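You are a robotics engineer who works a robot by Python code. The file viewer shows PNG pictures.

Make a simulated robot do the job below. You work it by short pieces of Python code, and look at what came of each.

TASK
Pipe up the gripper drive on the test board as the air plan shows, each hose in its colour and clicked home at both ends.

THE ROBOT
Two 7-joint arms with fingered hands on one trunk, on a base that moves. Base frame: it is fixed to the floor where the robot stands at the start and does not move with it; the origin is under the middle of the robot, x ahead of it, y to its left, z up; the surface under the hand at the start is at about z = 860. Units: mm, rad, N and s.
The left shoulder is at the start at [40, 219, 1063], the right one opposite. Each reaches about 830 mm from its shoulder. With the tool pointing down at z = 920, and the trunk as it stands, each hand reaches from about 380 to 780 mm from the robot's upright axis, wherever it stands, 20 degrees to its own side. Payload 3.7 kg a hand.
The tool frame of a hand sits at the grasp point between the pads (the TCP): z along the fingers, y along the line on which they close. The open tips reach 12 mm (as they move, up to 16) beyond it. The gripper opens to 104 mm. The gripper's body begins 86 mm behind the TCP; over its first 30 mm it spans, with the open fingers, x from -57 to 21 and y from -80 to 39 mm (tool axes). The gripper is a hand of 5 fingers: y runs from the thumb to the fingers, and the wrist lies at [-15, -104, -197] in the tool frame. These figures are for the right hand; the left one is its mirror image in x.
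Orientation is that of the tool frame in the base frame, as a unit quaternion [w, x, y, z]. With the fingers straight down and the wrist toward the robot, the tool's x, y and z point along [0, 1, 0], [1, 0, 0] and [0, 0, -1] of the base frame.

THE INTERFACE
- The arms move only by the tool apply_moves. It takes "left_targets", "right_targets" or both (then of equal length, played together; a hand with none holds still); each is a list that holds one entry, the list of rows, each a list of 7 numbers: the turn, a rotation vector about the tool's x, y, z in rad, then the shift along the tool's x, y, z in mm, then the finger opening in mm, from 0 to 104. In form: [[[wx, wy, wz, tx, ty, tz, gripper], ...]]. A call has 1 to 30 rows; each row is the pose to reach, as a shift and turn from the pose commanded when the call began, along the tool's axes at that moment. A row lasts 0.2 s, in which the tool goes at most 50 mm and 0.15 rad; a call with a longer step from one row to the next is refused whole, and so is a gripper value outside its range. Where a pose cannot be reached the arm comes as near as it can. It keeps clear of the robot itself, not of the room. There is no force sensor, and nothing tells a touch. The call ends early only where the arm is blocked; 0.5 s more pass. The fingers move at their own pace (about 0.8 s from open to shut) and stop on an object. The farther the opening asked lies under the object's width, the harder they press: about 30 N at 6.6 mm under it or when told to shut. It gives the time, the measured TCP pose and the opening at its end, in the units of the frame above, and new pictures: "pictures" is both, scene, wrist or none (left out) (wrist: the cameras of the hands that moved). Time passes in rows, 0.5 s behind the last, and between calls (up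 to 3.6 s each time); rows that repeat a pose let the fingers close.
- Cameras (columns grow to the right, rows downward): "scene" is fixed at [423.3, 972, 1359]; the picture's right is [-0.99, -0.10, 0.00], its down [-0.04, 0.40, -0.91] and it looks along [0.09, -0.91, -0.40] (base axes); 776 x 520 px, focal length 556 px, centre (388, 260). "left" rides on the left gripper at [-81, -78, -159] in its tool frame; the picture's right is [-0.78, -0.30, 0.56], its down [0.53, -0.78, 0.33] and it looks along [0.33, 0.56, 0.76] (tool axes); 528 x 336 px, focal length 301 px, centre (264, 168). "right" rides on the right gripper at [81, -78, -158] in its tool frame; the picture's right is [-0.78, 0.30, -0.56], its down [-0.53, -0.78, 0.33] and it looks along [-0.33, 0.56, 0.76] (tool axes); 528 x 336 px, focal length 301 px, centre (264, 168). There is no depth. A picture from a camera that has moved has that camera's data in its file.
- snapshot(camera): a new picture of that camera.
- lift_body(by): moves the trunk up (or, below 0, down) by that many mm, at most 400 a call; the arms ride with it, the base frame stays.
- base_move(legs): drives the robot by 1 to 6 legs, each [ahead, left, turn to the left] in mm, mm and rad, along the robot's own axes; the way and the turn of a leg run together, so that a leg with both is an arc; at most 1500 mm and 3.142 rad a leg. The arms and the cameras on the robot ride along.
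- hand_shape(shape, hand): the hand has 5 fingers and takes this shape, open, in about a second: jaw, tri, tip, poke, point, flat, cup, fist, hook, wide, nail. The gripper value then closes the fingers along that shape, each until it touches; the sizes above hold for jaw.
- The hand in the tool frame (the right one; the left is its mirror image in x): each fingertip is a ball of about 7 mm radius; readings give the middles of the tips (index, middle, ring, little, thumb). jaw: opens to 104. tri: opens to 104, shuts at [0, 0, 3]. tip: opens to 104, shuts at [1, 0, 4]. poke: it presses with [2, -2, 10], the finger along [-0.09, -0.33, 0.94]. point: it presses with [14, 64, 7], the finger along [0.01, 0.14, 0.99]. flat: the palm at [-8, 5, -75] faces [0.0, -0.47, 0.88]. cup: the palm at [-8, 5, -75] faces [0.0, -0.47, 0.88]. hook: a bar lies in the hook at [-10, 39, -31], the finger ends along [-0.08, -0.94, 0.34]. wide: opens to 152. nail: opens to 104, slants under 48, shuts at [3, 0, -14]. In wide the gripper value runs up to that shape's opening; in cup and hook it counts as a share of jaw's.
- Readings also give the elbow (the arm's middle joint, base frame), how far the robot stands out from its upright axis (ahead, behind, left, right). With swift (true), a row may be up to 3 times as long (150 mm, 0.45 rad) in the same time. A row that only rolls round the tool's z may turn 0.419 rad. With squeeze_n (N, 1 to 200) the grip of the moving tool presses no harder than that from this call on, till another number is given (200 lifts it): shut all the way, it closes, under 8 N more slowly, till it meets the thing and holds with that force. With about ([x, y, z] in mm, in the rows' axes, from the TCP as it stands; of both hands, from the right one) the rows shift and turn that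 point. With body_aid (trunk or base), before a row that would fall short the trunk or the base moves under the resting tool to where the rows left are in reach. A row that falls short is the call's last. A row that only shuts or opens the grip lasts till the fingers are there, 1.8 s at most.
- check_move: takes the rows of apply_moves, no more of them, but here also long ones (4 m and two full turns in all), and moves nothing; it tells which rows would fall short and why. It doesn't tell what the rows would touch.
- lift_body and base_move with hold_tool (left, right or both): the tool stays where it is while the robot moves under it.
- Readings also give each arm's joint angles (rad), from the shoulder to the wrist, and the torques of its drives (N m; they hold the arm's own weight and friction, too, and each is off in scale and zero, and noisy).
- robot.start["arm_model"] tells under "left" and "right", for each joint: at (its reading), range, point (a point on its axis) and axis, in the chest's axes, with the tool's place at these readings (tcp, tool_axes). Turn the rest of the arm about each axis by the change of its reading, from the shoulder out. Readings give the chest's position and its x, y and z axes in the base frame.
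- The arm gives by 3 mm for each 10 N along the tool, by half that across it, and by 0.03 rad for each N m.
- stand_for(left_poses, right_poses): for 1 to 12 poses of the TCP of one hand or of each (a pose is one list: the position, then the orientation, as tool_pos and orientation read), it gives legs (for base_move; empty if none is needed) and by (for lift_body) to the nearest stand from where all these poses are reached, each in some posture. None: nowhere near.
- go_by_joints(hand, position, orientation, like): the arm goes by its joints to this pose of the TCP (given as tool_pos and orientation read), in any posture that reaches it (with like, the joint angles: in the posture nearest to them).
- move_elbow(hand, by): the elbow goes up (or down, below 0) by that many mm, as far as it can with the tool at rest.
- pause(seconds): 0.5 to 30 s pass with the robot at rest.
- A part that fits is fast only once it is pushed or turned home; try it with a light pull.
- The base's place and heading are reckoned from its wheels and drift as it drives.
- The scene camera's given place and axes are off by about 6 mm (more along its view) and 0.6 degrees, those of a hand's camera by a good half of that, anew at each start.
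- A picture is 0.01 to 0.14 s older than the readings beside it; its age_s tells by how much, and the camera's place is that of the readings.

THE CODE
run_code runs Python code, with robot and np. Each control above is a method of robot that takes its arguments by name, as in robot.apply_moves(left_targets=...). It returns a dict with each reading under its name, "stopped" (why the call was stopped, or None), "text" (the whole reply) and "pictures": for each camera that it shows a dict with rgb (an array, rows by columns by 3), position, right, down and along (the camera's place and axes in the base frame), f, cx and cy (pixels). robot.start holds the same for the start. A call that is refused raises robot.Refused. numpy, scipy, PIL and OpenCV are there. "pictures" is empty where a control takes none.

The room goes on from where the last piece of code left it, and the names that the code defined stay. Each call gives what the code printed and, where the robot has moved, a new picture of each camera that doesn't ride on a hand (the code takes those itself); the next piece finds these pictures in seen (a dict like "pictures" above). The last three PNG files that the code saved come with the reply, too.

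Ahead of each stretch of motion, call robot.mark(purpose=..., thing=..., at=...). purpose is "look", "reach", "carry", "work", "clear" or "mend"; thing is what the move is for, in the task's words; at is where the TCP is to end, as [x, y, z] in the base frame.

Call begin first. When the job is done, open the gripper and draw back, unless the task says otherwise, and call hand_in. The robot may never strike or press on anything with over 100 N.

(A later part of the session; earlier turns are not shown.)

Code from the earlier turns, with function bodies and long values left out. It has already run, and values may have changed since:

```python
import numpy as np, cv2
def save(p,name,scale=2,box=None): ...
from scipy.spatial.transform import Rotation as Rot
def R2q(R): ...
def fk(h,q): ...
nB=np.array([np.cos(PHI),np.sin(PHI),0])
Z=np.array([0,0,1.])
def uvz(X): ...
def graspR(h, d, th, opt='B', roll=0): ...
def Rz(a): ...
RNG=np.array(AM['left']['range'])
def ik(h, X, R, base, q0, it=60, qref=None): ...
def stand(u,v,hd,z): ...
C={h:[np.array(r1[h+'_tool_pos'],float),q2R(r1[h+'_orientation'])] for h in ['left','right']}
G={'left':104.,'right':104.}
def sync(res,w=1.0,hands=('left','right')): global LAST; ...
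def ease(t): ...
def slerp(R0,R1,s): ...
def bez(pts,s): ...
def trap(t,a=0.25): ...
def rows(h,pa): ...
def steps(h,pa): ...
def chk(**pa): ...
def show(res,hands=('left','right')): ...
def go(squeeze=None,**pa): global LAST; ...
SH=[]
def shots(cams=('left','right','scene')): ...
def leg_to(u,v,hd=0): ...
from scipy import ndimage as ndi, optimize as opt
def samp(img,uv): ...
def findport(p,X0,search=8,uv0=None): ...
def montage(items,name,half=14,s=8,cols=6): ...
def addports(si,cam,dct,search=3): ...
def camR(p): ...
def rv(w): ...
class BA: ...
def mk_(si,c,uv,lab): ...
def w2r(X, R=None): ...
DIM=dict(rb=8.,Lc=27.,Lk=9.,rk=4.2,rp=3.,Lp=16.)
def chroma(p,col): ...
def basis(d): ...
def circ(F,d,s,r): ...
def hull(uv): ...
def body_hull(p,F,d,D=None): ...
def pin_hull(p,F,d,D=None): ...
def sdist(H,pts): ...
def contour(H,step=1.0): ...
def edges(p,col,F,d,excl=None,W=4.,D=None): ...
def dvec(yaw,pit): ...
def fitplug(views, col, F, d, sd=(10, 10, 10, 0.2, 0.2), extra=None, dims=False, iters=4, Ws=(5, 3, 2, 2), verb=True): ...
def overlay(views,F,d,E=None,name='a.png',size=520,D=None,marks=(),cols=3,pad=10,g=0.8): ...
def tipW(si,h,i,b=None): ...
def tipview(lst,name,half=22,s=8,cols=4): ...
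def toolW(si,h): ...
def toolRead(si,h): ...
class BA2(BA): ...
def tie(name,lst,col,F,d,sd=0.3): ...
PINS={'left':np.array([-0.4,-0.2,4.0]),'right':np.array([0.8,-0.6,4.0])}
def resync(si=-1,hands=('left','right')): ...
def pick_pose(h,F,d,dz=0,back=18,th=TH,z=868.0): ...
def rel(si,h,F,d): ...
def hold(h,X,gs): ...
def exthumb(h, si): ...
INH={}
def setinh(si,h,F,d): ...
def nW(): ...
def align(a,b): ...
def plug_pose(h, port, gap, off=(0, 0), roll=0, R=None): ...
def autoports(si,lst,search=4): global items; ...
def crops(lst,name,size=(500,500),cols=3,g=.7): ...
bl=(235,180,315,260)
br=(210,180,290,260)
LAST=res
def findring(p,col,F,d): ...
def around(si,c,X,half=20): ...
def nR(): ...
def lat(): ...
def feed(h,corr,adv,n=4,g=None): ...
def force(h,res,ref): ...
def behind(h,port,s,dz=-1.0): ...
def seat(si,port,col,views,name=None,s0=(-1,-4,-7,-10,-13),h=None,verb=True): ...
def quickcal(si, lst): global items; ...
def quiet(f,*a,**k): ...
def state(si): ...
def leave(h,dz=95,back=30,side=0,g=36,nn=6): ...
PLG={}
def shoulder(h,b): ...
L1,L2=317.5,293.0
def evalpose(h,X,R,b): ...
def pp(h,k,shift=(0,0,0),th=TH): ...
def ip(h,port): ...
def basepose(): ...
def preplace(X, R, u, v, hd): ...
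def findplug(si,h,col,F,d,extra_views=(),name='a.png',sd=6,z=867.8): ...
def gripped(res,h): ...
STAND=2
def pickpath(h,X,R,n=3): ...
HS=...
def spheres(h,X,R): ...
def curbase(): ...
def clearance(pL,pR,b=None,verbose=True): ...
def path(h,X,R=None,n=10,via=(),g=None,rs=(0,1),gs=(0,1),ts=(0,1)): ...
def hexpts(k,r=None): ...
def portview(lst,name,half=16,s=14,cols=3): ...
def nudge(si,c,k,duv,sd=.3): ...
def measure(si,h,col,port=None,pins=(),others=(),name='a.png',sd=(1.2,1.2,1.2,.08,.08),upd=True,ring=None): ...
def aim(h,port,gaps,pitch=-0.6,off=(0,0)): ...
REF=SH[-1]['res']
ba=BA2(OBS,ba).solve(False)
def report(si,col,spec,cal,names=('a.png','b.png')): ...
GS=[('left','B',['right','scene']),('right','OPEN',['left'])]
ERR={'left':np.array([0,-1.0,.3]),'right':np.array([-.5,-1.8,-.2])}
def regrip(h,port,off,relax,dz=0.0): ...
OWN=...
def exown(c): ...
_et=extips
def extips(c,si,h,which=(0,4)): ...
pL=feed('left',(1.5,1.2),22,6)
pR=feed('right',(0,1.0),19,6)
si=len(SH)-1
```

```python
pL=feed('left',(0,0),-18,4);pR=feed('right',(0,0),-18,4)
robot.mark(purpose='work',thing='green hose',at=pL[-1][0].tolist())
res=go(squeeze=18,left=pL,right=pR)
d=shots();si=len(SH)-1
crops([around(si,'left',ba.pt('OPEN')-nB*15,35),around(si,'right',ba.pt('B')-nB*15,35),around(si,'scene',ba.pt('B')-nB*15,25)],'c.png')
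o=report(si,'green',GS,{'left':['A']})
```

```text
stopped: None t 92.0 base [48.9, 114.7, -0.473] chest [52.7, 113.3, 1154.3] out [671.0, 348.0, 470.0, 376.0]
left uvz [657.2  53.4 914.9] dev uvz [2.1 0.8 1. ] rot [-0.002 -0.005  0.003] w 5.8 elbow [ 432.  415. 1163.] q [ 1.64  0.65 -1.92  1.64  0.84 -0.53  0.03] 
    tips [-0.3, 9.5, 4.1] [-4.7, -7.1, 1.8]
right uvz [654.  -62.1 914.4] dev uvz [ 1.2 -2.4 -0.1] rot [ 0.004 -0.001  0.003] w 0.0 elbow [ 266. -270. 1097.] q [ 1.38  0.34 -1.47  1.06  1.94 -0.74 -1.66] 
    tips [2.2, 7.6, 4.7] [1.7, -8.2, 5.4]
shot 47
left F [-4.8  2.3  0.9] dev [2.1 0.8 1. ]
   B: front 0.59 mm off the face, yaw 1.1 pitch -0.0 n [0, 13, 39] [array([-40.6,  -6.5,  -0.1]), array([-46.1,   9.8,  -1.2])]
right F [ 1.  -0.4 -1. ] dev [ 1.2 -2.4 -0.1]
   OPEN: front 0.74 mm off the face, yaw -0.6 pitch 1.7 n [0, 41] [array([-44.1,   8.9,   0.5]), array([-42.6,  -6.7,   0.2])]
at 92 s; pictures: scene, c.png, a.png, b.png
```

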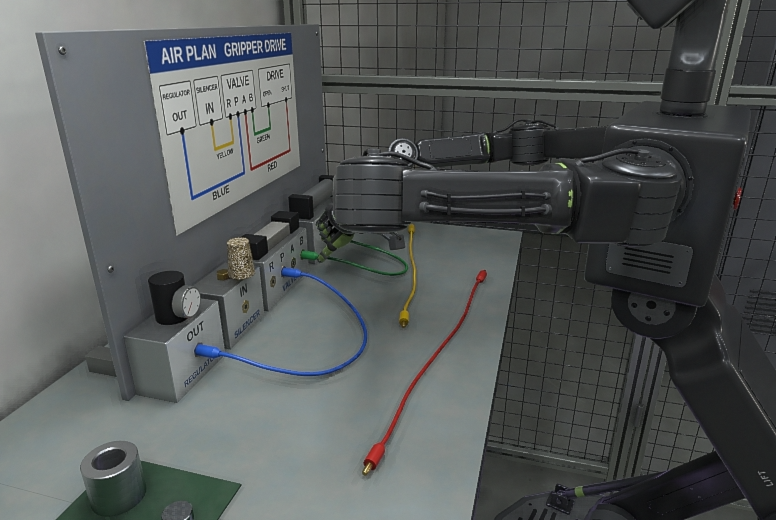

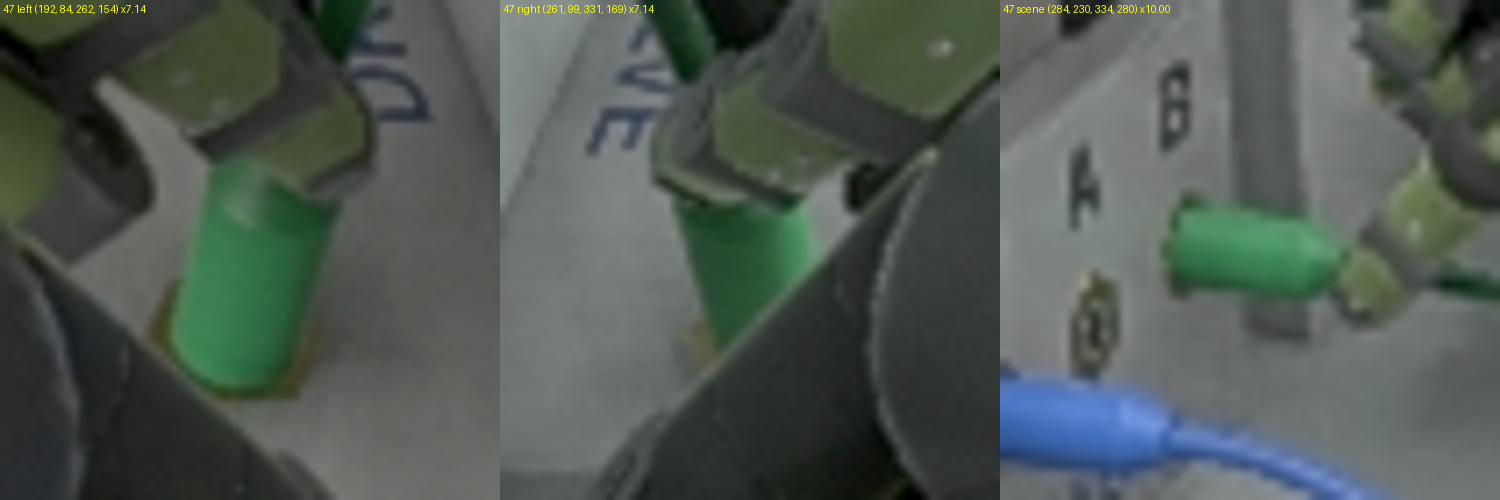

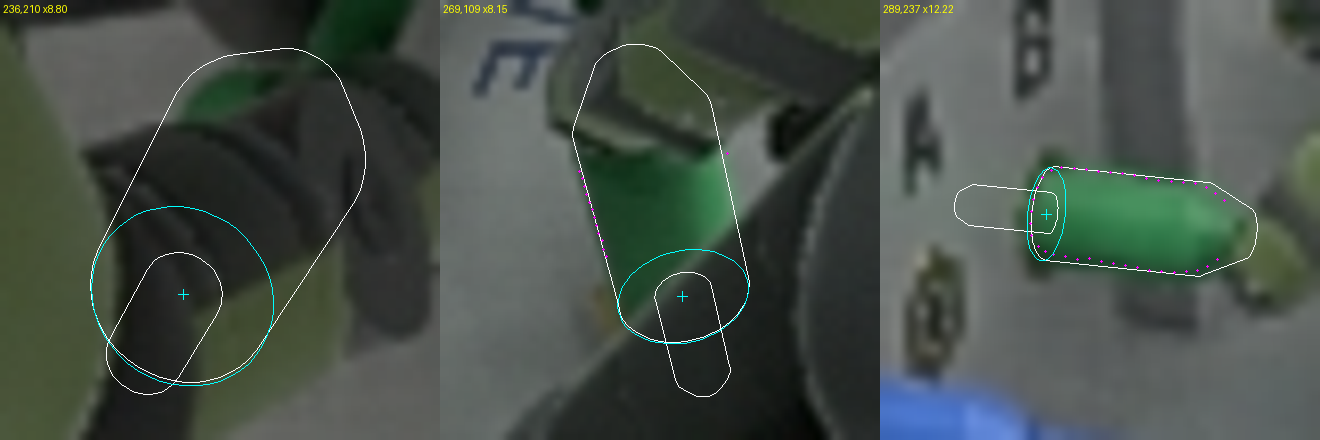

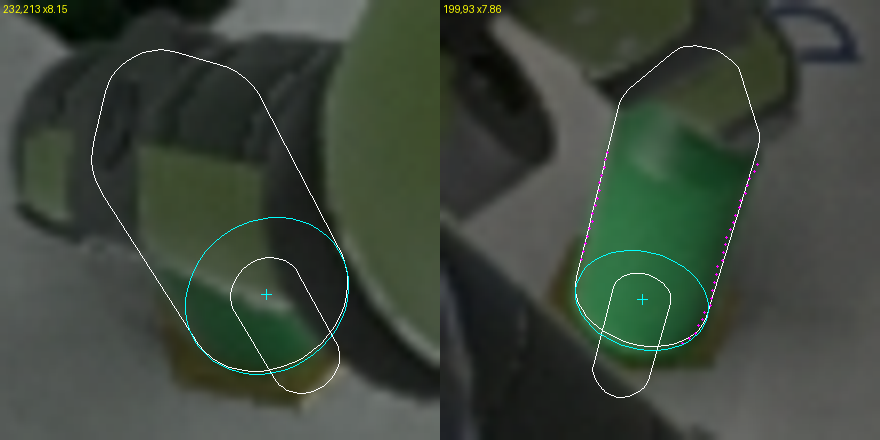

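```python
import inspect
import types
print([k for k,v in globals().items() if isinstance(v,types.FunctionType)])
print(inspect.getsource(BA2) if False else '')
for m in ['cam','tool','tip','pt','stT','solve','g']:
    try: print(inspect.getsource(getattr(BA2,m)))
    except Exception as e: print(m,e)
show(LAST)
print(C,G,ERR,PINS,STAND)
print({k:(uvz(v[0]).round(1),v[1].round(2)) for k,v in PLG.items()})
```

```text
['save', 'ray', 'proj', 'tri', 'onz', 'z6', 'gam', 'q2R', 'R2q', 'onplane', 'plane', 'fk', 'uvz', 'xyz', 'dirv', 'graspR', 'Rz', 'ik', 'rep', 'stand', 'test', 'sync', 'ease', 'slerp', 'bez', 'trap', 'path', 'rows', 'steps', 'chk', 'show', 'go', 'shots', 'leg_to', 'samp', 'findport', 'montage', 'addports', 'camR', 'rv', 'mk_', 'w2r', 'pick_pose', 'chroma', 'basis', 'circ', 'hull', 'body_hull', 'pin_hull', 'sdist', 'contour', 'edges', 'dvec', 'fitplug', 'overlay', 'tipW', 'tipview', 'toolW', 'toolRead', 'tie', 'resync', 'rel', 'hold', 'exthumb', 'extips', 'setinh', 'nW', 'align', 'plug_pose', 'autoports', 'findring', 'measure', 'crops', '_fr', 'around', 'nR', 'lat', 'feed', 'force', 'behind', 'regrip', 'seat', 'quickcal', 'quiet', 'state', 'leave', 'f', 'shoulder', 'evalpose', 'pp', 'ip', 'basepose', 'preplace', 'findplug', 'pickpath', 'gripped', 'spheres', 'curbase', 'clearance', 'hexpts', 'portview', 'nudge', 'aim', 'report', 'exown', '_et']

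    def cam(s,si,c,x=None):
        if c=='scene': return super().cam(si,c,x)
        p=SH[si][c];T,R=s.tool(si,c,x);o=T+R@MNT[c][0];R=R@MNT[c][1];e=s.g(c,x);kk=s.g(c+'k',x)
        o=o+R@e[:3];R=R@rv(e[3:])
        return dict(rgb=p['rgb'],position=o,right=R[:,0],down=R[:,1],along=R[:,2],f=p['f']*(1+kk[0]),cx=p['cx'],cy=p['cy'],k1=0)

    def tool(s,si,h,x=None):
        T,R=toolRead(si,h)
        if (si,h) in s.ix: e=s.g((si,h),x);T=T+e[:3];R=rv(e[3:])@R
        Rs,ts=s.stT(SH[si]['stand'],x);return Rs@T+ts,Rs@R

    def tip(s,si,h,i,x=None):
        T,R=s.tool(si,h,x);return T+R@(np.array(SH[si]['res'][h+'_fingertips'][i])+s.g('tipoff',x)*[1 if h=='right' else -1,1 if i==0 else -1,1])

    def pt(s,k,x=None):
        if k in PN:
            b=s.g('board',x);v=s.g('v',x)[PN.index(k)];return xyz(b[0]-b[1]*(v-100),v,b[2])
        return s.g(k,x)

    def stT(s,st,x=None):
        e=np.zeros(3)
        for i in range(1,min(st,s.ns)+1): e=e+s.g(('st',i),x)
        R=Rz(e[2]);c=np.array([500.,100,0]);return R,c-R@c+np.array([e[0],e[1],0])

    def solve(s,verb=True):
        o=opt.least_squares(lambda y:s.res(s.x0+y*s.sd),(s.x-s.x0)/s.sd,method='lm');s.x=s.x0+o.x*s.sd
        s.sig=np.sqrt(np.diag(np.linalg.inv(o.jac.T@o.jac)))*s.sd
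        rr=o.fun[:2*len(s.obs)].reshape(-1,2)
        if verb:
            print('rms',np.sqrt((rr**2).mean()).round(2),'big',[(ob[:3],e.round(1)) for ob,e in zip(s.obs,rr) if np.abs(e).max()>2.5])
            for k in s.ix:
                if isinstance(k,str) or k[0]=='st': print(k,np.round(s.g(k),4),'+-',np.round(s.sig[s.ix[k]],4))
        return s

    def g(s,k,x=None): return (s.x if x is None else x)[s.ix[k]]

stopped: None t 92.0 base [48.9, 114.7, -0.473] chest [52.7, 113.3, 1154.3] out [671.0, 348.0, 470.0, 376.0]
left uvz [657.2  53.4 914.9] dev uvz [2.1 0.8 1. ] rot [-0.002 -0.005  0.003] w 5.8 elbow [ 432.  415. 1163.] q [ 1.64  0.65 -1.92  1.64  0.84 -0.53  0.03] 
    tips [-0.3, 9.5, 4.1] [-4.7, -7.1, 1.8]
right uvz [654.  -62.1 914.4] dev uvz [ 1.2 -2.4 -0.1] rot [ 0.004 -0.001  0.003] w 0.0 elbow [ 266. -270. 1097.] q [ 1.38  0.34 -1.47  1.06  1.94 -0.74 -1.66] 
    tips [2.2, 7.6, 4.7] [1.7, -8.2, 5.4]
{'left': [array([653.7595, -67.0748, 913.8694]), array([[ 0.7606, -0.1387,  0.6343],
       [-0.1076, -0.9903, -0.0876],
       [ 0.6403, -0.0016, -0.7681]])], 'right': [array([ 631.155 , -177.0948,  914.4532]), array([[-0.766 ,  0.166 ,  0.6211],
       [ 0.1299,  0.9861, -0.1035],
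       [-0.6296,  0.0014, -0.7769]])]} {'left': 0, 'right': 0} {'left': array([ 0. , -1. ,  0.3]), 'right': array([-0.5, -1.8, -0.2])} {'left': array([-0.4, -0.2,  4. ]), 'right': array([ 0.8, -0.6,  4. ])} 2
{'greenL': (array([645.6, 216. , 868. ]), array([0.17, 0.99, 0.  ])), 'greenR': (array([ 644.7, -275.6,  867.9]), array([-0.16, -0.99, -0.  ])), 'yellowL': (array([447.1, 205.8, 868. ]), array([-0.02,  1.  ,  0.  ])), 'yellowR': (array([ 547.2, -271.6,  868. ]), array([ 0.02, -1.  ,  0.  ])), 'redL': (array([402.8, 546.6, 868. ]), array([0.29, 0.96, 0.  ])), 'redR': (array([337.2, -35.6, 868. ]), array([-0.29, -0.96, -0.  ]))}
at 92 s; pictures: none, as the robot has not moved
```

```python
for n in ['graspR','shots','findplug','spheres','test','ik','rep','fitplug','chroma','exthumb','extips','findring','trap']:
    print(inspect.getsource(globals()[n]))
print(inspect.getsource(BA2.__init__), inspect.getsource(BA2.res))
save(SH[-1]['scene'],'a.png',2)
save(SH[-1]['left'],'b.png',2)
save(SH[-1]['right'],'c.png',2)
print(bl,br,INH)
```

```text
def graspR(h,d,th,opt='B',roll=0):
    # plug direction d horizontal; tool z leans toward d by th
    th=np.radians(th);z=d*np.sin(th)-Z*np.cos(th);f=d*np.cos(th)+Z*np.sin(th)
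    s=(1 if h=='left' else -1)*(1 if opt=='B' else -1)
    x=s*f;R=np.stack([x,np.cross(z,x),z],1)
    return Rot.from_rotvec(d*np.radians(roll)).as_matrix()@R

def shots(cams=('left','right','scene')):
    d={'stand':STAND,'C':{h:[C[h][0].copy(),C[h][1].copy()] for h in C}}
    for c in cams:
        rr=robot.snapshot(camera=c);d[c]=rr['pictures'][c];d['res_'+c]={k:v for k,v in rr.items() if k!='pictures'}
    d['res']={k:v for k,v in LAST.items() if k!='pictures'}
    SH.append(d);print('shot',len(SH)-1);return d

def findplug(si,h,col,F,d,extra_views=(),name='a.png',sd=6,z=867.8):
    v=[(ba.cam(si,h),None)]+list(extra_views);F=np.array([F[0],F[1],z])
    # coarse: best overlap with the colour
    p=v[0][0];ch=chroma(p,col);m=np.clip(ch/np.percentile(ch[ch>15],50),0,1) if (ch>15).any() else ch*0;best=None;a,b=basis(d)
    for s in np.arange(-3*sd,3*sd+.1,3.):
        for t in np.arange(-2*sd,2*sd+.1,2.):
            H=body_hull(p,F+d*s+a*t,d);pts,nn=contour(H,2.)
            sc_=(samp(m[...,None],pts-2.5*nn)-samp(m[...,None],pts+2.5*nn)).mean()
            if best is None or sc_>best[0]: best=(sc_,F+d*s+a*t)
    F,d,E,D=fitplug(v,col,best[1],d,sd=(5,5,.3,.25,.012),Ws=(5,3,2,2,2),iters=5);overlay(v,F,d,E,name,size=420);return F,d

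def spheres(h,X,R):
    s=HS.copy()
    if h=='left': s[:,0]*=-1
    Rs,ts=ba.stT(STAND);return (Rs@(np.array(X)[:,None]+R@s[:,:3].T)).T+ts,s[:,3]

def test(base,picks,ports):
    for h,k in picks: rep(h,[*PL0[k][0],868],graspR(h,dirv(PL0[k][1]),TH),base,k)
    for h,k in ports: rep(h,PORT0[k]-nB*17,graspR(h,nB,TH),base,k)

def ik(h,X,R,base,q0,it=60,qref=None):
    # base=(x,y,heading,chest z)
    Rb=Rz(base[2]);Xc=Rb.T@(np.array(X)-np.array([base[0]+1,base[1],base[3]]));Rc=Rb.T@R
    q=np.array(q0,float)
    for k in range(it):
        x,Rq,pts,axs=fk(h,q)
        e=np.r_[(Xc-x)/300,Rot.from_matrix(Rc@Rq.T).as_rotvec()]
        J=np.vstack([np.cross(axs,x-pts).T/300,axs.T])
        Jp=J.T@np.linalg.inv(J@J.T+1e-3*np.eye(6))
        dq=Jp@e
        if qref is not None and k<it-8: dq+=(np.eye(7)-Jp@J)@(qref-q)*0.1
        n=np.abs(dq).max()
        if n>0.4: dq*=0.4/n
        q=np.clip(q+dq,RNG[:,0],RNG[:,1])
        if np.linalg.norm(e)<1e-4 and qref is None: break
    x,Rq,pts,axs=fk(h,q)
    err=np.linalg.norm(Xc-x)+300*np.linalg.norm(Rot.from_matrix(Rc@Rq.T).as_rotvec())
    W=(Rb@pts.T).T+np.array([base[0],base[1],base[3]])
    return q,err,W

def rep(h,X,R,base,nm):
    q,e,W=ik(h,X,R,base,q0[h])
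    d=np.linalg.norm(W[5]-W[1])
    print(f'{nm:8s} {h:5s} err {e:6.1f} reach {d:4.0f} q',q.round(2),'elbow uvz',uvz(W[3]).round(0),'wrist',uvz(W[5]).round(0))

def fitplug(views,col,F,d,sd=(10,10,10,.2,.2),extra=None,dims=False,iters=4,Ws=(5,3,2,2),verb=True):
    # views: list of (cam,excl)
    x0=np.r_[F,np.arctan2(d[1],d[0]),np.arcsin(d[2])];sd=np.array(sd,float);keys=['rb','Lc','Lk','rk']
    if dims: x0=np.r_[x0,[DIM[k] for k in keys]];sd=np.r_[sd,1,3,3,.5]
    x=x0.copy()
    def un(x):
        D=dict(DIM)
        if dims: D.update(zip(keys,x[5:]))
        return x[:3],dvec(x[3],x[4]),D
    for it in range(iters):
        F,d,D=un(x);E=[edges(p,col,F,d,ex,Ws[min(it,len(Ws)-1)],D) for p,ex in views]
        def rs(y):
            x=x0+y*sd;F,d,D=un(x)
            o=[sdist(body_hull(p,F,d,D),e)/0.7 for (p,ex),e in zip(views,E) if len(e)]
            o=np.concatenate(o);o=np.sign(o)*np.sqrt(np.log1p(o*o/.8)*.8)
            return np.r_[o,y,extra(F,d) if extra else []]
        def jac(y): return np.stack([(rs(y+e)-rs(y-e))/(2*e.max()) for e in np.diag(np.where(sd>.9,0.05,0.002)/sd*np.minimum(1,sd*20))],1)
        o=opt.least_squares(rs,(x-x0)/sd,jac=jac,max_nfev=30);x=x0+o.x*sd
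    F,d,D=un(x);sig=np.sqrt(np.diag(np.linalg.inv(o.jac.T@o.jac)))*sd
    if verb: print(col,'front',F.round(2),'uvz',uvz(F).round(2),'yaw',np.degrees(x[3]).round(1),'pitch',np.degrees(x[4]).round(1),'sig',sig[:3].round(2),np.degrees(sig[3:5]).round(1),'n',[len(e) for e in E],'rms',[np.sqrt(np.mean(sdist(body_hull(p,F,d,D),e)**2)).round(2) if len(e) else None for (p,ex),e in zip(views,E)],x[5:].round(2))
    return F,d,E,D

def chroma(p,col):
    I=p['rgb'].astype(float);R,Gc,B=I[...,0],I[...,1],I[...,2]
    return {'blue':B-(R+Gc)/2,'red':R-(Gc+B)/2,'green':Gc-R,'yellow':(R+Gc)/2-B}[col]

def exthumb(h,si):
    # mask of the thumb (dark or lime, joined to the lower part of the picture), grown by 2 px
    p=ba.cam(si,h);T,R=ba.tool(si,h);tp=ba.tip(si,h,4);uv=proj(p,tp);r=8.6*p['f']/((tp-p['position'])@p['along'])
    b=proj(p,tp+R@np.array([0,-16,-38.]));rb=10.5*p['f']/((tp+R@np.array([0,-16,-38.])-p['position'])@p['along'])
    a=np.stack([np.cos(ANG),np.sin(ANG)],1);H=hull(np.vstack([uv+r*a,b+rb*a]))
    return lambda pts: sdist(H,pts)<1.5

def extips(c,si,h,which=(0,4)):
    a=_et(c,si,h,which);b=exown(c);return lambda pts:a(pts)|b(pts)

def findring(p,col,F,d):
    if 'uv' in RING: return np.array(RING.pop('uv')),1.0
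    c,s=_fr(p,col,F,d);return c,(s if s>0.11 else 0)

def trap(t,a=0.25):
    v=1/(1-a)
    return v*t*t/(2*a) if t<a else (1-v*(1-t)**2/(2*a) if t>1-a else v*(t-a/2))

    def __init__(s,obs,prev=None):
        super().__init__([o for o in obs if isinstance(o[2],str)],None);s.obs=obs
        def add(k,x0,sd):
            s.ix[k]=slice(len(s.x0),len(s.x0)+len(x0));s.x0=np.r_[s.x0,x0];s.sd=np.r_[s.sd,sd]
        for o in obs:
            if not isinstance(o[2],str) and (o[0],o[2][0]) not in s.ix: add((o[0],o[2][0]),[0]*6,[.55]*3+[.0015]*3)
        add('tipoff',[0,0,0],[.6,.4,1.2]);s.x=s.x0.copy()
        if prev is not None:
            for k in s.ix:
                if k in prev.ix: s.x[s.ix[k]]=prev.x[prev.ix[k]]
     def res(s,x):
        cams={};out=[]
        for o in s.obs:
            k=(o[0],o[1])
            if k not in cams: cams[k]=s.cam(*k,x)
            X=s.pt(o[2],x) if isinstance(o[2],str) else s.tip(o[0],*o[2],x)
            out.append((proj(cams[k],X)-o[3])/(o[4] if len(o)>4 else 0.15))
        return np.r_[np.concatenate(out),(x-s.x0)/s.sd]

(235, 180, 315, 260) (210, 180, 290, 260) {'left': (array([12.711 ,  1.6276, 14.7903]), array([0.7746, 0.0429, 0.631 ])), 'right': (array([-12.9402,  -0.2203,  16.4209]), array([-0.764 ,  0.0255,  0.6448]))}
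at 92 s; pictures: a.png, b.png, c.png
```

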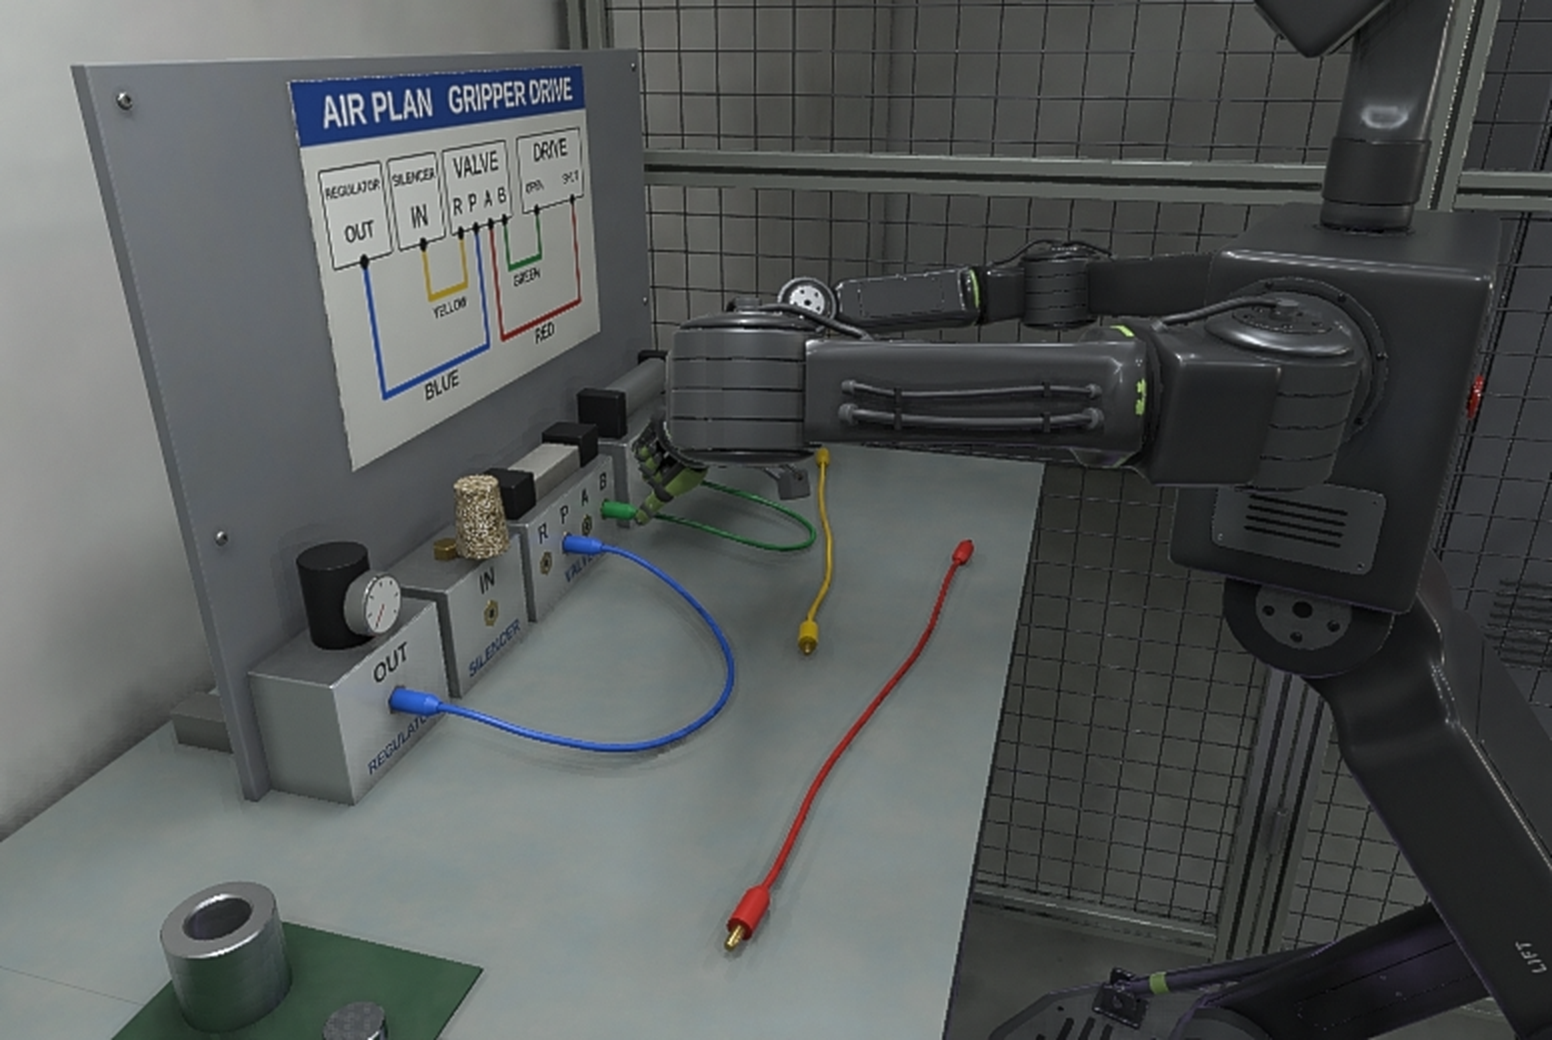

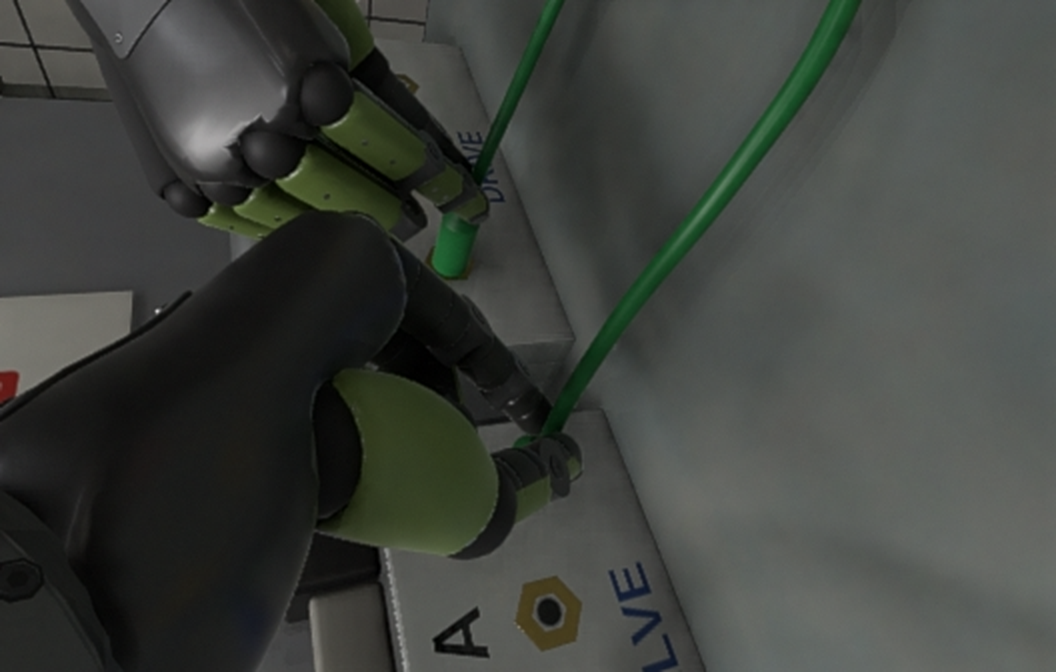

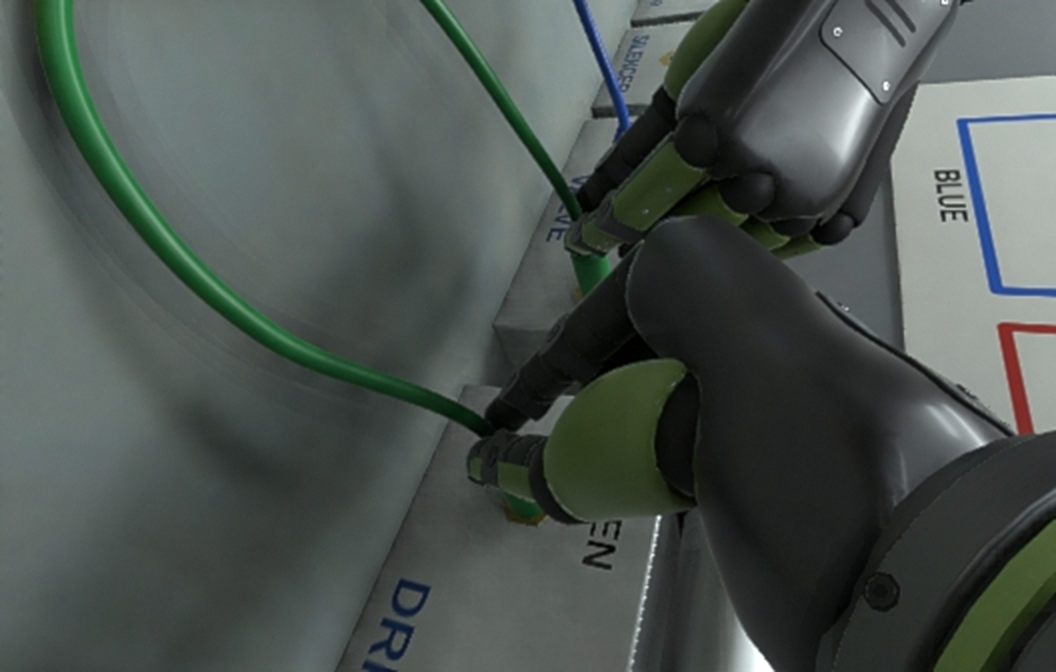

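```python
print(RNG.round(2)); print(LAST['left_fingertips'],LAST['right_fingertips']); print(HS)
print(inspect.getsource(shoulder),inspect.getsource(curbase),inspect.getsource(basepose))
def pk(h,k,th=42): 
    F,d=PLG[k];R=graspR(h,d,th);return F-d*19-R@PINS[h],R
def ins(h,port,th=42,s=-24,roll=0):
    R=graspR(h,nW(),th,roll=roll);return ba.pt(port)+nW()*s-R@PINS[h],R
for zc in (1155,1100,1220):
  print('chest',zc)
  for (u,v,hd) in [(-30,250,0),(-60,220,0),(-60,190,0),(-80,200,5),(-60,170,10),(-40,150,15),(-20,130,20),(-100,150,0),(-120,120,-5)]:
    b=stand(u,v,hd,zc);o=[]
    for h,X,R in [('left',*pk('left','yellowL')),('right',*pk('right','yellowR')),('left',*ins('left','IN')),('right',*ins('right','R'))]:
        e=evalpose(h,X,R,b);o.append(f'{e[0]:4.0f} {e[1]:.2f} {e[3]:.2f} ev{uvz(e[2])[1]:5.0f}')
    print((u,v,hd),' | '.join(o))
```

```text
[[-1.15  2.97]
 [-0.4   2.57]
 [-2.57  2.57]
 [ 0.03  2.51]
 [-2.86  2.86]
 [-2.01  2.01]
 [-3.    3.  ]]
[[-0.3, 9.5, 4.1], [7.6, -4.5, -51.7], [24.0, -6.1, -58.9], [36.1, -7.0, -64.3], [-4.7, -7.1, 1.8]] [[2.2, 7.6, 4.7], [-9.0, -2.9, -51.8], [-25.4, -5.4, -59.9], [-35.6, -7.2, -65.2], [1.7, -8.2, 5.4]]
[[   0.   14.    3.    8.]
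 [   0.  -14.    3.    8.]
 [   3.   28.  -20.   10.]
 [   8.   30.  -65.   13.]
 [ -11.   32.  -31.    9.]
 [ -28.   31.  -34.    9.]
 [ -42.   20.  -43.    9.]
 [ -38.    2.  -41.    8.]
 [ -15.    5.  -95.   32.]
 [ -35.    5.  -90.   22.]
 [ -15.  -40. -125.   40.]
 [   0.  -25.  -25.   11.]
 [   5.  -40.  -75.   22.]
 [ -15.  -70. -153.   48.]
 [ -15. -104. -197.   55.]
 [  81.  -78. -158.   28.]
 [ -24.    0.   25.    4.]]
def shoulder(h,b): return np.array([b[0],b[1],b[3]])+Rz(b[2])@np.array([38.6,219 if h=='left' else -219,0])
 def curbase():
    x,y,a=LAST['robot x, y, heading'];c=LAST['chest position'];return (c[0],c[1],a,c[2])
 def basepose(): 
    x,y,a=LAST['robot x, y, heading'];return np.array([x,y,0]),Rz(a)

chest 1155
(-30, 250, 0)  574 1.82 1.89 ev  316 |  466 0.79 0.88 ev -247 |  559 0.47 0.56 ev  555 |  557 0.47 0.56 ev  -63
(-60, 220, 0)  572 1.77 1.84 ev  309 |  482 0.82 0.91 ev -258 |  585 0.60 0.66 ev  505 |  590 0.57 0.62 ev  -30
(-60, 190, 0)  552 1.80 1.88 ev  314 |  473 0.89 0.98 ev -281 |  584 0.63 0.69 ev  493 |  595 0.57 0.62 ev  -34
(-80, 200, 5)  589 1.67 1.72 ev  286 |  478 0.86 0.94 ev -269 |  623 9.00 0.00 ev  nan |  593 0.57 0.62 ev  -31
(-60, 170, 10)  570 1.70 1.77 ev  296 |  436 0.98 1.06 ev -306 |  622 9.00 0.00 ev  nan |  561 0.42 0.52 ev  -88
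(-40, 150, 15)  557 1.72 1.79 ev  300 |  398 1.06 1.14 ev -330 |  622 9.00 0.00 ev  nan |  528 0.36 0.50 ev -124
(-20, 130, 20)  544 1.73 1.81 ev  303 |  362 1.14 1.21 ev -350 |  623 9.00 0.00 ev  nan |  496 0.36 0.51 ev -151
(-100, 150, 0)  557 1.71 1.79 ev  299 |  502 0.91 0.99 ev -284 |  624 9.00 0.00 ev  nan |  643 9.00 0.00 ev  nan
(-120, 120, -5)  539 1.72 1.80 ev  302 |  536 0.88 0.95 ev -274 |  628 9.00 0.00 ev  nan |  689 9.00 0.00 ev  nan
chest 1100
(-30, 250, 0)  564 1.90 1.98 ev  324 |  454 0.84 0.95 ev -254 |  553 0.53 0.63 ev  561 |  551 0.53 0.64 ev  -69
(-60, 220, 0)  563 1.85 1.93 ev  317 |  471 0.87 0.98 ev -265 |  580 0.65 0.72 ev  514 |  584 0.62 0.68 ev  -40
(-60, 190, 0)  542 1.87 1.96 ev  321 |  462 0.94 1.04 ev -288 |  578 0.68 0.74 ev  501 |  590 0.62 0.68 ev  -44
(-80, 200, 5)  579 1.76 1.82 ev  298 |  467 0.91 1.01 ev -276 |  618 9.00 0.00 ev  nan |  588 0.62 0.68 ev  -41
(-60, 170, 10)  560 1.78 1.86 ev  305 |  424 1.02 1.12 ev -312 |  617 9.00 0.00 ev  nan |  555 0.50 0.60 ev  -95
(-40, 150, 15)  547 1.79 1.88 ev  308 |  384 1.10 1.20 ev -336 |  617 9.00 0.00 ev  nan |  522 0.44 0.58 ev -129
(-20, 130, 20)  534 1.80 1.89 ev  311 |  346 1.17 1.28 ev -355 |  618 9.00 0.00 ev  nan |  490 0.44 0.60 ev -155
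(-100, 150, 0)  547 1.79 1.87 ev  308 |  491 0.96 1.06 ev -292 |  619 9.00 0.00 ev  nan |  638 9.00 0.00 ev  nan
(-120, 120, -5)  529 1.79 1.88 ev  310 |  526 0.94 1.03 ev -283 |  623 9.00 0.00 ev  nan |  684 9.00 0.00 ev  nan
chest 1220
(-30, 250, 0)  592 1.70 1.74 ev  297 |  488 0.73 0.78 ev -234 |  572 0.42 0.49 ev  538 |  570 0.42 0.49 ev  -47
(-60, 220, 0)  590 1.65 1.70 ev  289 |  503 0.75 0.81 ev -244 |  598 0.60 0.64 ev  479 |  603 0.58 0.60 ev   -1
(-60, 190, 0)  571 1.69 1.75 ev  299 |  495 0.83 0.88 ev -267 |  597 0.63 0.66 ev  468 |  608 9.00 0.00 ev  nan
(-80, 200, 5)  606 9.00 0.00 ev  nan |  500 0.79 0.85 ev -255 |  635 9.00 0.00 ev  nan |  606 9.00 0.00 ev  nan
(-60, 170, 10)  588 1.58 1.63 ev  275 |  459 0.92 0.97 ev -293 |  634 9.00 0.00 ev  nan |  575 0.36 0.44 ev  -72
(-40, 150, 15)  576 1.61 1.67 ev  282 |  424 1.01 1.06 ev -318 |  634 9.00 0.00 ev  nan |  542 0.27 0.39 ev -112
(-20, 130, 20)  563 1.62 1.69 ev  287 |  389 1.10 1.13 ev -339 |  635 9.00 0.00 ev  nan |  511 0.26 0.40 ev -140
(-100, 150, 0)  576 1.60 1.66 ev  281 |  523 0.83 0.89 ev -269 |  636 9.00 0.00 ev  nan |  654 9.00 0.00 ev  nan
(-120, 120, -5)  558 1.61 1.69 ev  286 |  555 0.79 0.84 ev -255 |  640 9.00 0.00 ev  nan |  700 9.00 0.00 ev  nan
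at 92 s; pictures: none, as the robot has not moved
```

```python
p0,R=C['right'];n=nR();X=behind('right','OPEN',-22,0.0)
print(uvz(p0).round(1),uvz(X).round(1))
robot.mark(purpose='work',thing='green hose plug at OPEN, light pull',at=[float(v) for v in X-n*13])
pa=[(p0,R,26),(p0*.6+X*.4,R,27),(p0*.15+X*.85,R,27),(X,R,27)]+[(X,R,0)]*4+[(X-n*s,R,0) for s in (3,7,11,13)]
res=go(squeeze=10,right=pa)
print(gripped(res,'right'))
shots();si=len(SH)-1
for h in ('left','right'): print(h,force(h,res,REF))
out=report(si,'green',[('left','B',['right','scene']),('right','OPEN',['left'])],{'left':['A']})
```

```text
[652.8 -59.7 914.5] [676.6 -60.  913.5]
stopped: None t 96.6 base [48.3, 114.8, -0.474] chest [52.9, 113.4, 1154.6] out [680.0, 347.0, 471.0, 363.0]
left uvz [655.5  54.7 913.5] dev uvz [ 0.4  2.1 -0.4] rot [-0.002 -0.005  0.003] w 4.1 elbow [ 433.  414. 1167.] q [ 1.64  0.65 -1.92  1.65  0.84 -0.53  0.03] 
    tips [-0.3, 9.5, 4.1] [-4.0, -5.8, 1.6]
right uvz [664.6 -61.4 913.5] dev uvz [ 0.9 -1.6  0. ] rot [-0.     0.002  0.002] w 8.0 elbow [ 271. -259. 1101.] q [ 1.38  0.3  -1.46  0.98  1.98 -0.76 -1.71] 
    tips [1.0, 6.8, 4.1] [0.5, -10.9, 1.6]
17.7
shot 48
left [-3.4 -0.1 -1.2]
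right [1.5 0.2 0.6]
left F [-3.4 -0.1 -1.2] dev [ 0.4  2.1 -0.4]
   B: front 0.79 mm off the face, yaw -0.0 pitch 0.1 n [0, 31, 39] [array([-41.2,  -7.1,  -0.1]), array([-46.5,   7.7,  -0.5])]
right F [1.5 0.2 0.6] dev [ 0.9 -1.6  0. ]
   OPEN: front 0.39 mm off the face, yaw -0.5 pitch -2.1 n [11, 21] [array([-33.4,   8.7,  -1.4]), array([-34. ,  -8.9,   0.8])]
at 97 s; pictures: scene, a.png, b.png
```

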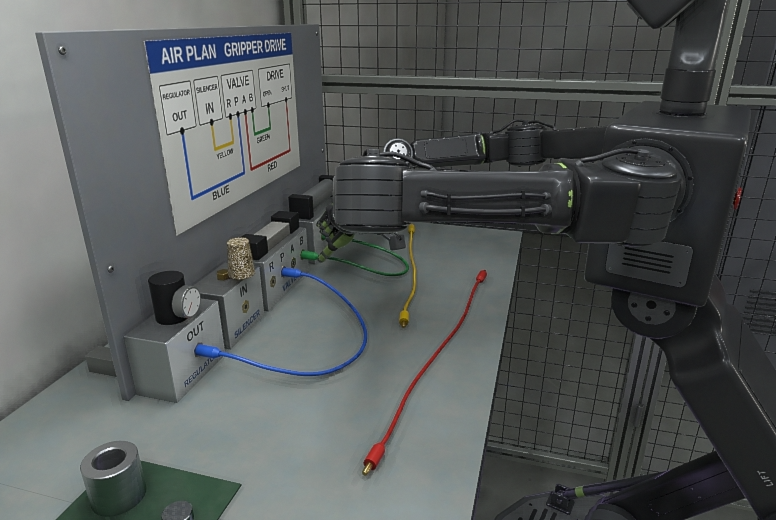

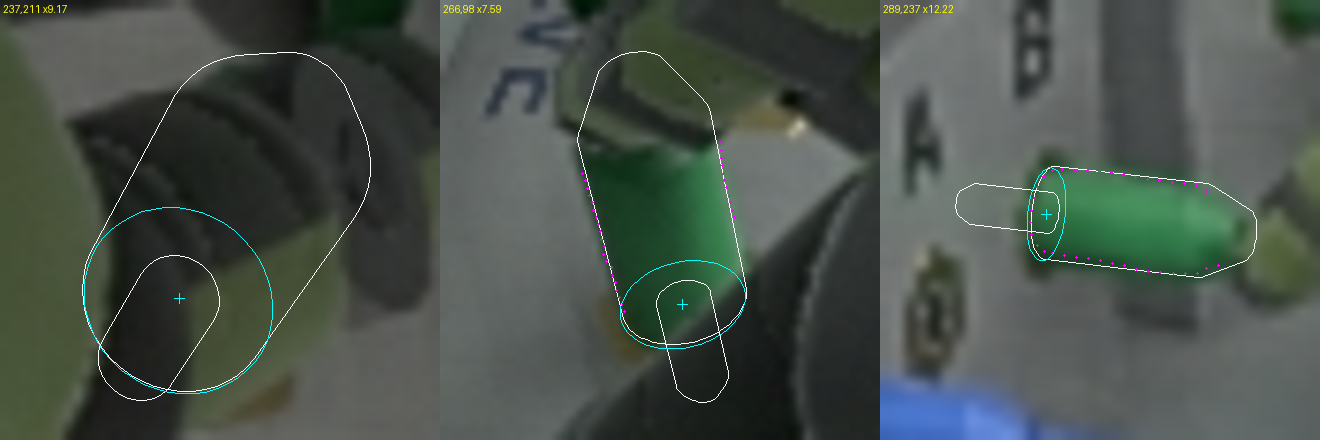

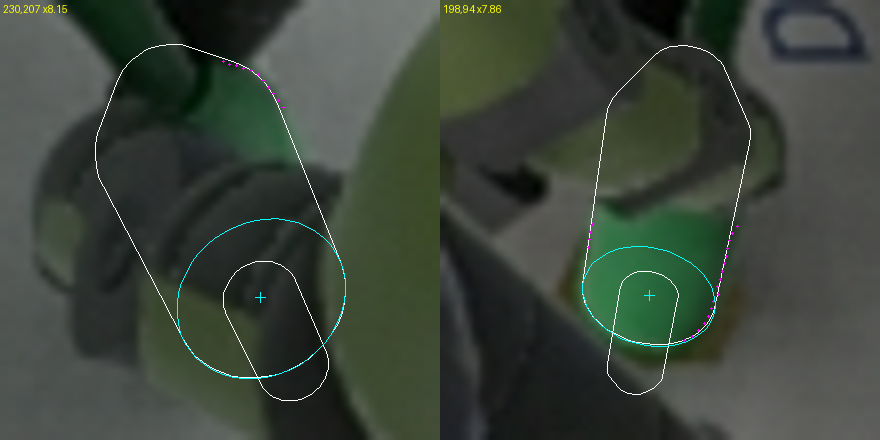

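```python
print(DIM)
n=nR()
pL=leave('left',dz=85,back=75,side=15,g=36,nn=5);pR=leave('right',dz=85,back=65,side=-30,g=36,nn=5)
pL=[(C['left'][0],C['left'][1],26)]+pL[2:];pR=[(C['right'][0],C['right'][1],26)]+pR[2:]
clearance(pL,pR);chk(left=pL,right=pR)
b=stand(-30,240,0,1155)
for h,pa in (('left',pL),('right',pR)): print(h,evalpose(h,*pa[-1][:2],b))
for h,k in (('left','yellowL'),('right','yellowR')):
    q=np.array(LAST[h+'_joint angles']);X1,R1=pk(h,k)
    for t in np.linspace(0,1,9):
        q,e,W=ik(h,pL[-1][0]*(1-t)+X1*t if h=='left' else pR[-1][0]*(1-t)+X1*t,slerp(C[h][1],R1,t),b,q)
    print(h,e.round(1),q.round(2),uvz(W[3]).round(0))
print(robot.stand_for(left_poses=[[*map(float,X),*map(float,R2q(R))] for X,R in (pk('left','yellowL'),ins('left','IN'))],right_poses=[[*map(float,X),*map(float,R2q(R))] for X,R in (pk('right','yellowR'),ins('right','R'))])['text'])
```

```text
{'rb': 8.0, 'Lc': 28.0, 'Lk': 8.0, 'rk': 4.2, 'rp': 3.5, 'Lp': 16.5}
   L uvz        R uvz       | L board sil table | R board sil table | hands elbowR reachL reachR bendL bendR span
[[ 654.   53.  925.  663.  -60.  924.    9.  149.   68.   -1.  290.   68.   26. -261.  443.  555.   65.   75.  113.]
 [ 625.   59.  972.  637.  -72.  971.   40.  176.  115.   27.  305.  115.   44. -293.  409.  527.   76.   78.  131.]
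 [ 580.   68.  999.  598.  -89.  998.   89.  208.  142.   69.  332.  142.   72. -328.  364.  491.   86.   78.  159.]]
left max step (np.float64(36.2), 0.0)
right max step (np.float64(34.6), 0.0)
every row is in reach
left fingertips at the last pose, as now bent (base frame): [[583.0, -48.0, 995.0], [551.0, -32.0, 1049.0], [561.0, -31.0, 1064.0], [567.0, -31.0, 1076.0], [582.0, -32.0, 994.0]]
right fingertips at the last pose, as now bent (base frame): [[575.0, -191.0, 994.0], [542.0, -194.0, 1048.0], [551.0, -198.0, 1064.0], [556.0, -200.0, 1076.0], [571.0, -208.0, 996.0]]
left (np.float64(538.6157348970775), np.float64(0.584110040435901), array([ 396.3172,  360.3082, 1157.6129]), np.float64(0.7091797726017256))
right (np.float64(525.4180940905366), np.float64(0.882126968290874), array([ 151.4068, -266.2795, 1158.0575]), np.float64(0.9713370791274938))
left 15.2 [ 1.44 -0.4  -1.92  0.9   0.95 -1.89  1.27] [ 289.  317. 1113.]
right 0.0 [ 1.31  1.13 -1.63  1.56  0.47 -0.92  0.48] [ 156. -258. 1115.]
legs: [[150.0, 0.0, 0.0]]
by: 0.0
at 97 s; pictures: scene
```

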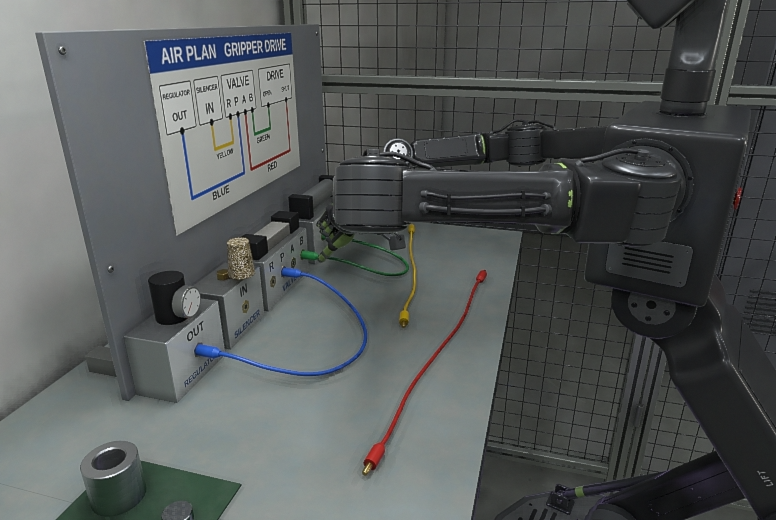

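```python
print(L1,L2)
def margin(h,X,R,b,q0_):
    # best joint margin along the elbow circle, starting from the family of q0_
    q,e,W=ik(h,X,R,b,q0_,it=80)
    Rb=Rz(b[2]);Xc=Rb.T@(np.array(X)-np.array([b[0]+1,b[1],b[3]]));Rc=Rb.T@R
    def f(q):
        x,Rq,_,_=fk(h,q);m=np.minimum(q-RNG[:,0],RNG[:,1]-q)
        return np.r_[(Xc-x)/1.,Rot.from_matrix(Rc@Rq.T).as_rotvec()*300,np.exp(-m/0.12)*2]
    o=opt.least_squares(f,q,max_nfev=60);q=o.x;m=np.minimum(q-RNG[:,0],RNG[:,1]-q)
    x,Rq,pts,axs=fk(h,q);W=(Rb@pts.T).T+np.array([b[0],b[1],b[3]])
    return np.linalg.norm(o.fun[:6]),m.min(),int(m.argmin())+1,q,W
qL=np.array([1.44,-0.3,-1.92,0.9,0.95,-1.8,1.27])
for zc in (1155,1230):
  print('chest',zc)
  for (u,v,hd) in [(-30,240,0),(-30,240,-8),(-30,240,-15),(-10,240,-20),(-40,200,-5),(-30,180,0),(-20,160,5),(-60,200,-10),(-100,150,-10),(-120,120,-5),(-140,120,-15)]:
    b=stand(u,v,hd,zc);e,m,j,q,W=margin('left',*pk('left','yellowL'),b,qL);o=[f'err {e:.1f} margin {m:.2f} j{j} q2 {q[1]:.2f} q6 {q[5]:.2f}']
    for h,X,R in [('right',*pk('right','yellowR')),('left',*ins('left','IN',s=-15)),('right',*ins('right','R',s=-15))]:
        e=evalpose(h,X,R,b);o.append(f'{e[0]:4.0f} {e[3]:.2f} ev{uvz(e[2])[1]:5.0f}')
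    print((u,v,hd),' | '.join(o))
```

```text
317.5 293.0
chest 1155
(-30, 240, 0) err 0.2 margin -0.00 j2 q2 -0.40 q6 -1.94 |  462 0.90 ev -256 |  566 0.58 ev  541 |  567 0.57 ev  -56
(-30, 240, -8) err 0.0 margin 0.12 j2 q2 -0.28 q6 -1.84 |  489 0.87 ev -244 |  536 0.54 ev  569 |  597 0.67 ev   -8
(-30, 240, -15) err 0.0 margin 0.22 j2 q2 -0.18 q6 -1.77 |  513 0.82 ev -227 |  510 0.51 ev  586 |  624 0.00 ev  nan
(-10, 240, -20) err 0.0 margin 0.26 j6 q2 -0.10 q6 -1.75 |  514 0.82 ev -226 |  473 0.50 ev  607 |  623 0.00 ev  nan
(-40, 200, -5) err 0.0 margin 0.17 j2 q2 -0.23 q6 -1.79 |  475 0.96 ev -275 |  554 0.60 ev  534 |  602 0.66 ev  -14
(-30, 180, 0) err 0.0 margin 0.15 j2 q2 -0.25 q6 -1.81 |  443 1.05 ev -303 |  563 0.63 ev  517 |  577 0.55 ev  -69
(-20, 160, 5) err 0.0 margin 0.13 j2 q2 -0.27 q6 -1.83 |  413 1.13 ev -326 |  572 0.68 ev  497 |  553 0.51 ev -104
(-60, 200, -10) err 0.0 margin 0.25 j2 q2 -0.15 q6 -1.74 |  511 0.89 ev -253 |  556 0.61 ev  530 |  640 0.00 ev  nan
(-100, 150, -10) err 0.0 margin 0.33 j6 q2 -0.01 q6 -1.68 |  539 0.90 ev -257 |  597 0.80 ev  444 |  689 0.00 ev  nan
(-120, 120, -5) err 0.0 margin 0.36 j6 q2 -0.04 q6 -1.65 |  536 0.95 ev -274 |  637 0.00 ev  nan |  697 0.00 ev  nan
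(-140, 120, -15) err 0.0 margin 0.35 j6 q2 0.18 q6 -1.65 |  593 0.75 ev -201 |  622 0.00 ev  nan |  754 0.00 ev  nan
chest 1230
(-30, 240, 0) err 0.5 margin -0.05 j2 q2 -0.45 q6 -1.86 |  488 0.79 ev -240 |  582 0.52 ev  519 |  583 0.51 ev  -34
(-30, 240, -8) err 0.0 margin 0.12 j2 q2 -0.28 q6 -1.84 |  513 0.75 ev -227 |  553 0.45 ev  553 |  612 0.00 ev  nan
(-30, 240, -15) err 0.0 margin 0.22 j2 q2 -0.18 q6 -1.77 |  537 0.70 ev -208 |  528 0.41 ev  572 |  638 0.00 ev  nan
(-10, 240, -20) err 0.0 margin 0.26 j6 q2 -0.11 q6 -1.75 |  537 0.69 ev -207 |  492 0.38 ev  595 |  637 0.00 ev  nan
(-40, 200, -5) err 0.0 margin 0.17 j2 q2 -0.23 q6 -1.80 |  500 0.85 ev -259 |  571 0.53 ev  515 |  617 0.00 ev  nan
(-30, 180, 0) err 0.0 margin 0.15 j2 q2 -0.25 q6 -1.82 |  470 0.94 ev -287 |  579 0.58 ev  495 |  593 0.49 ev  -43
(-20, 160, 5) err 0.0 margin 0.13 j2 q2 -0.27 q6 -1.83 |  441 1.03 ev -312 |  588 0.64 ev  472 |  569 0.40 ev  -85
(-60, 200, -10) err 0.0 margin 0.24 j2 q2 -0.16 q6 -1.74 |  535 0.77 ev -233 |  572 0.54 ev  510 |  654 0.00 ev  nan
(-100, 150, -10) err 0.0 margin 0.35 j6 q2 -0.03 q6 -1.66 |  561 0.77 ev -233 |  612 0.00 ev  nan |  702 0.00 ev  nan
(-120, 120, -5) err 0.0 margin 0.34 j2 q2 -0.06 q6 -1.63 |  558 0.82 ev -251 |  651 0.00 ev  nan |  710 0.00 ev  nan
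(-140, 120, -15) err 0.0 margin 0.40 j6 q2 0.15 q6 -1.61 |  613 0.00 ev  nan |  637 0.00 ev  nan |  766 0.00 ev  nan
at 97 s; pictures: none, as the robot has not moved
```

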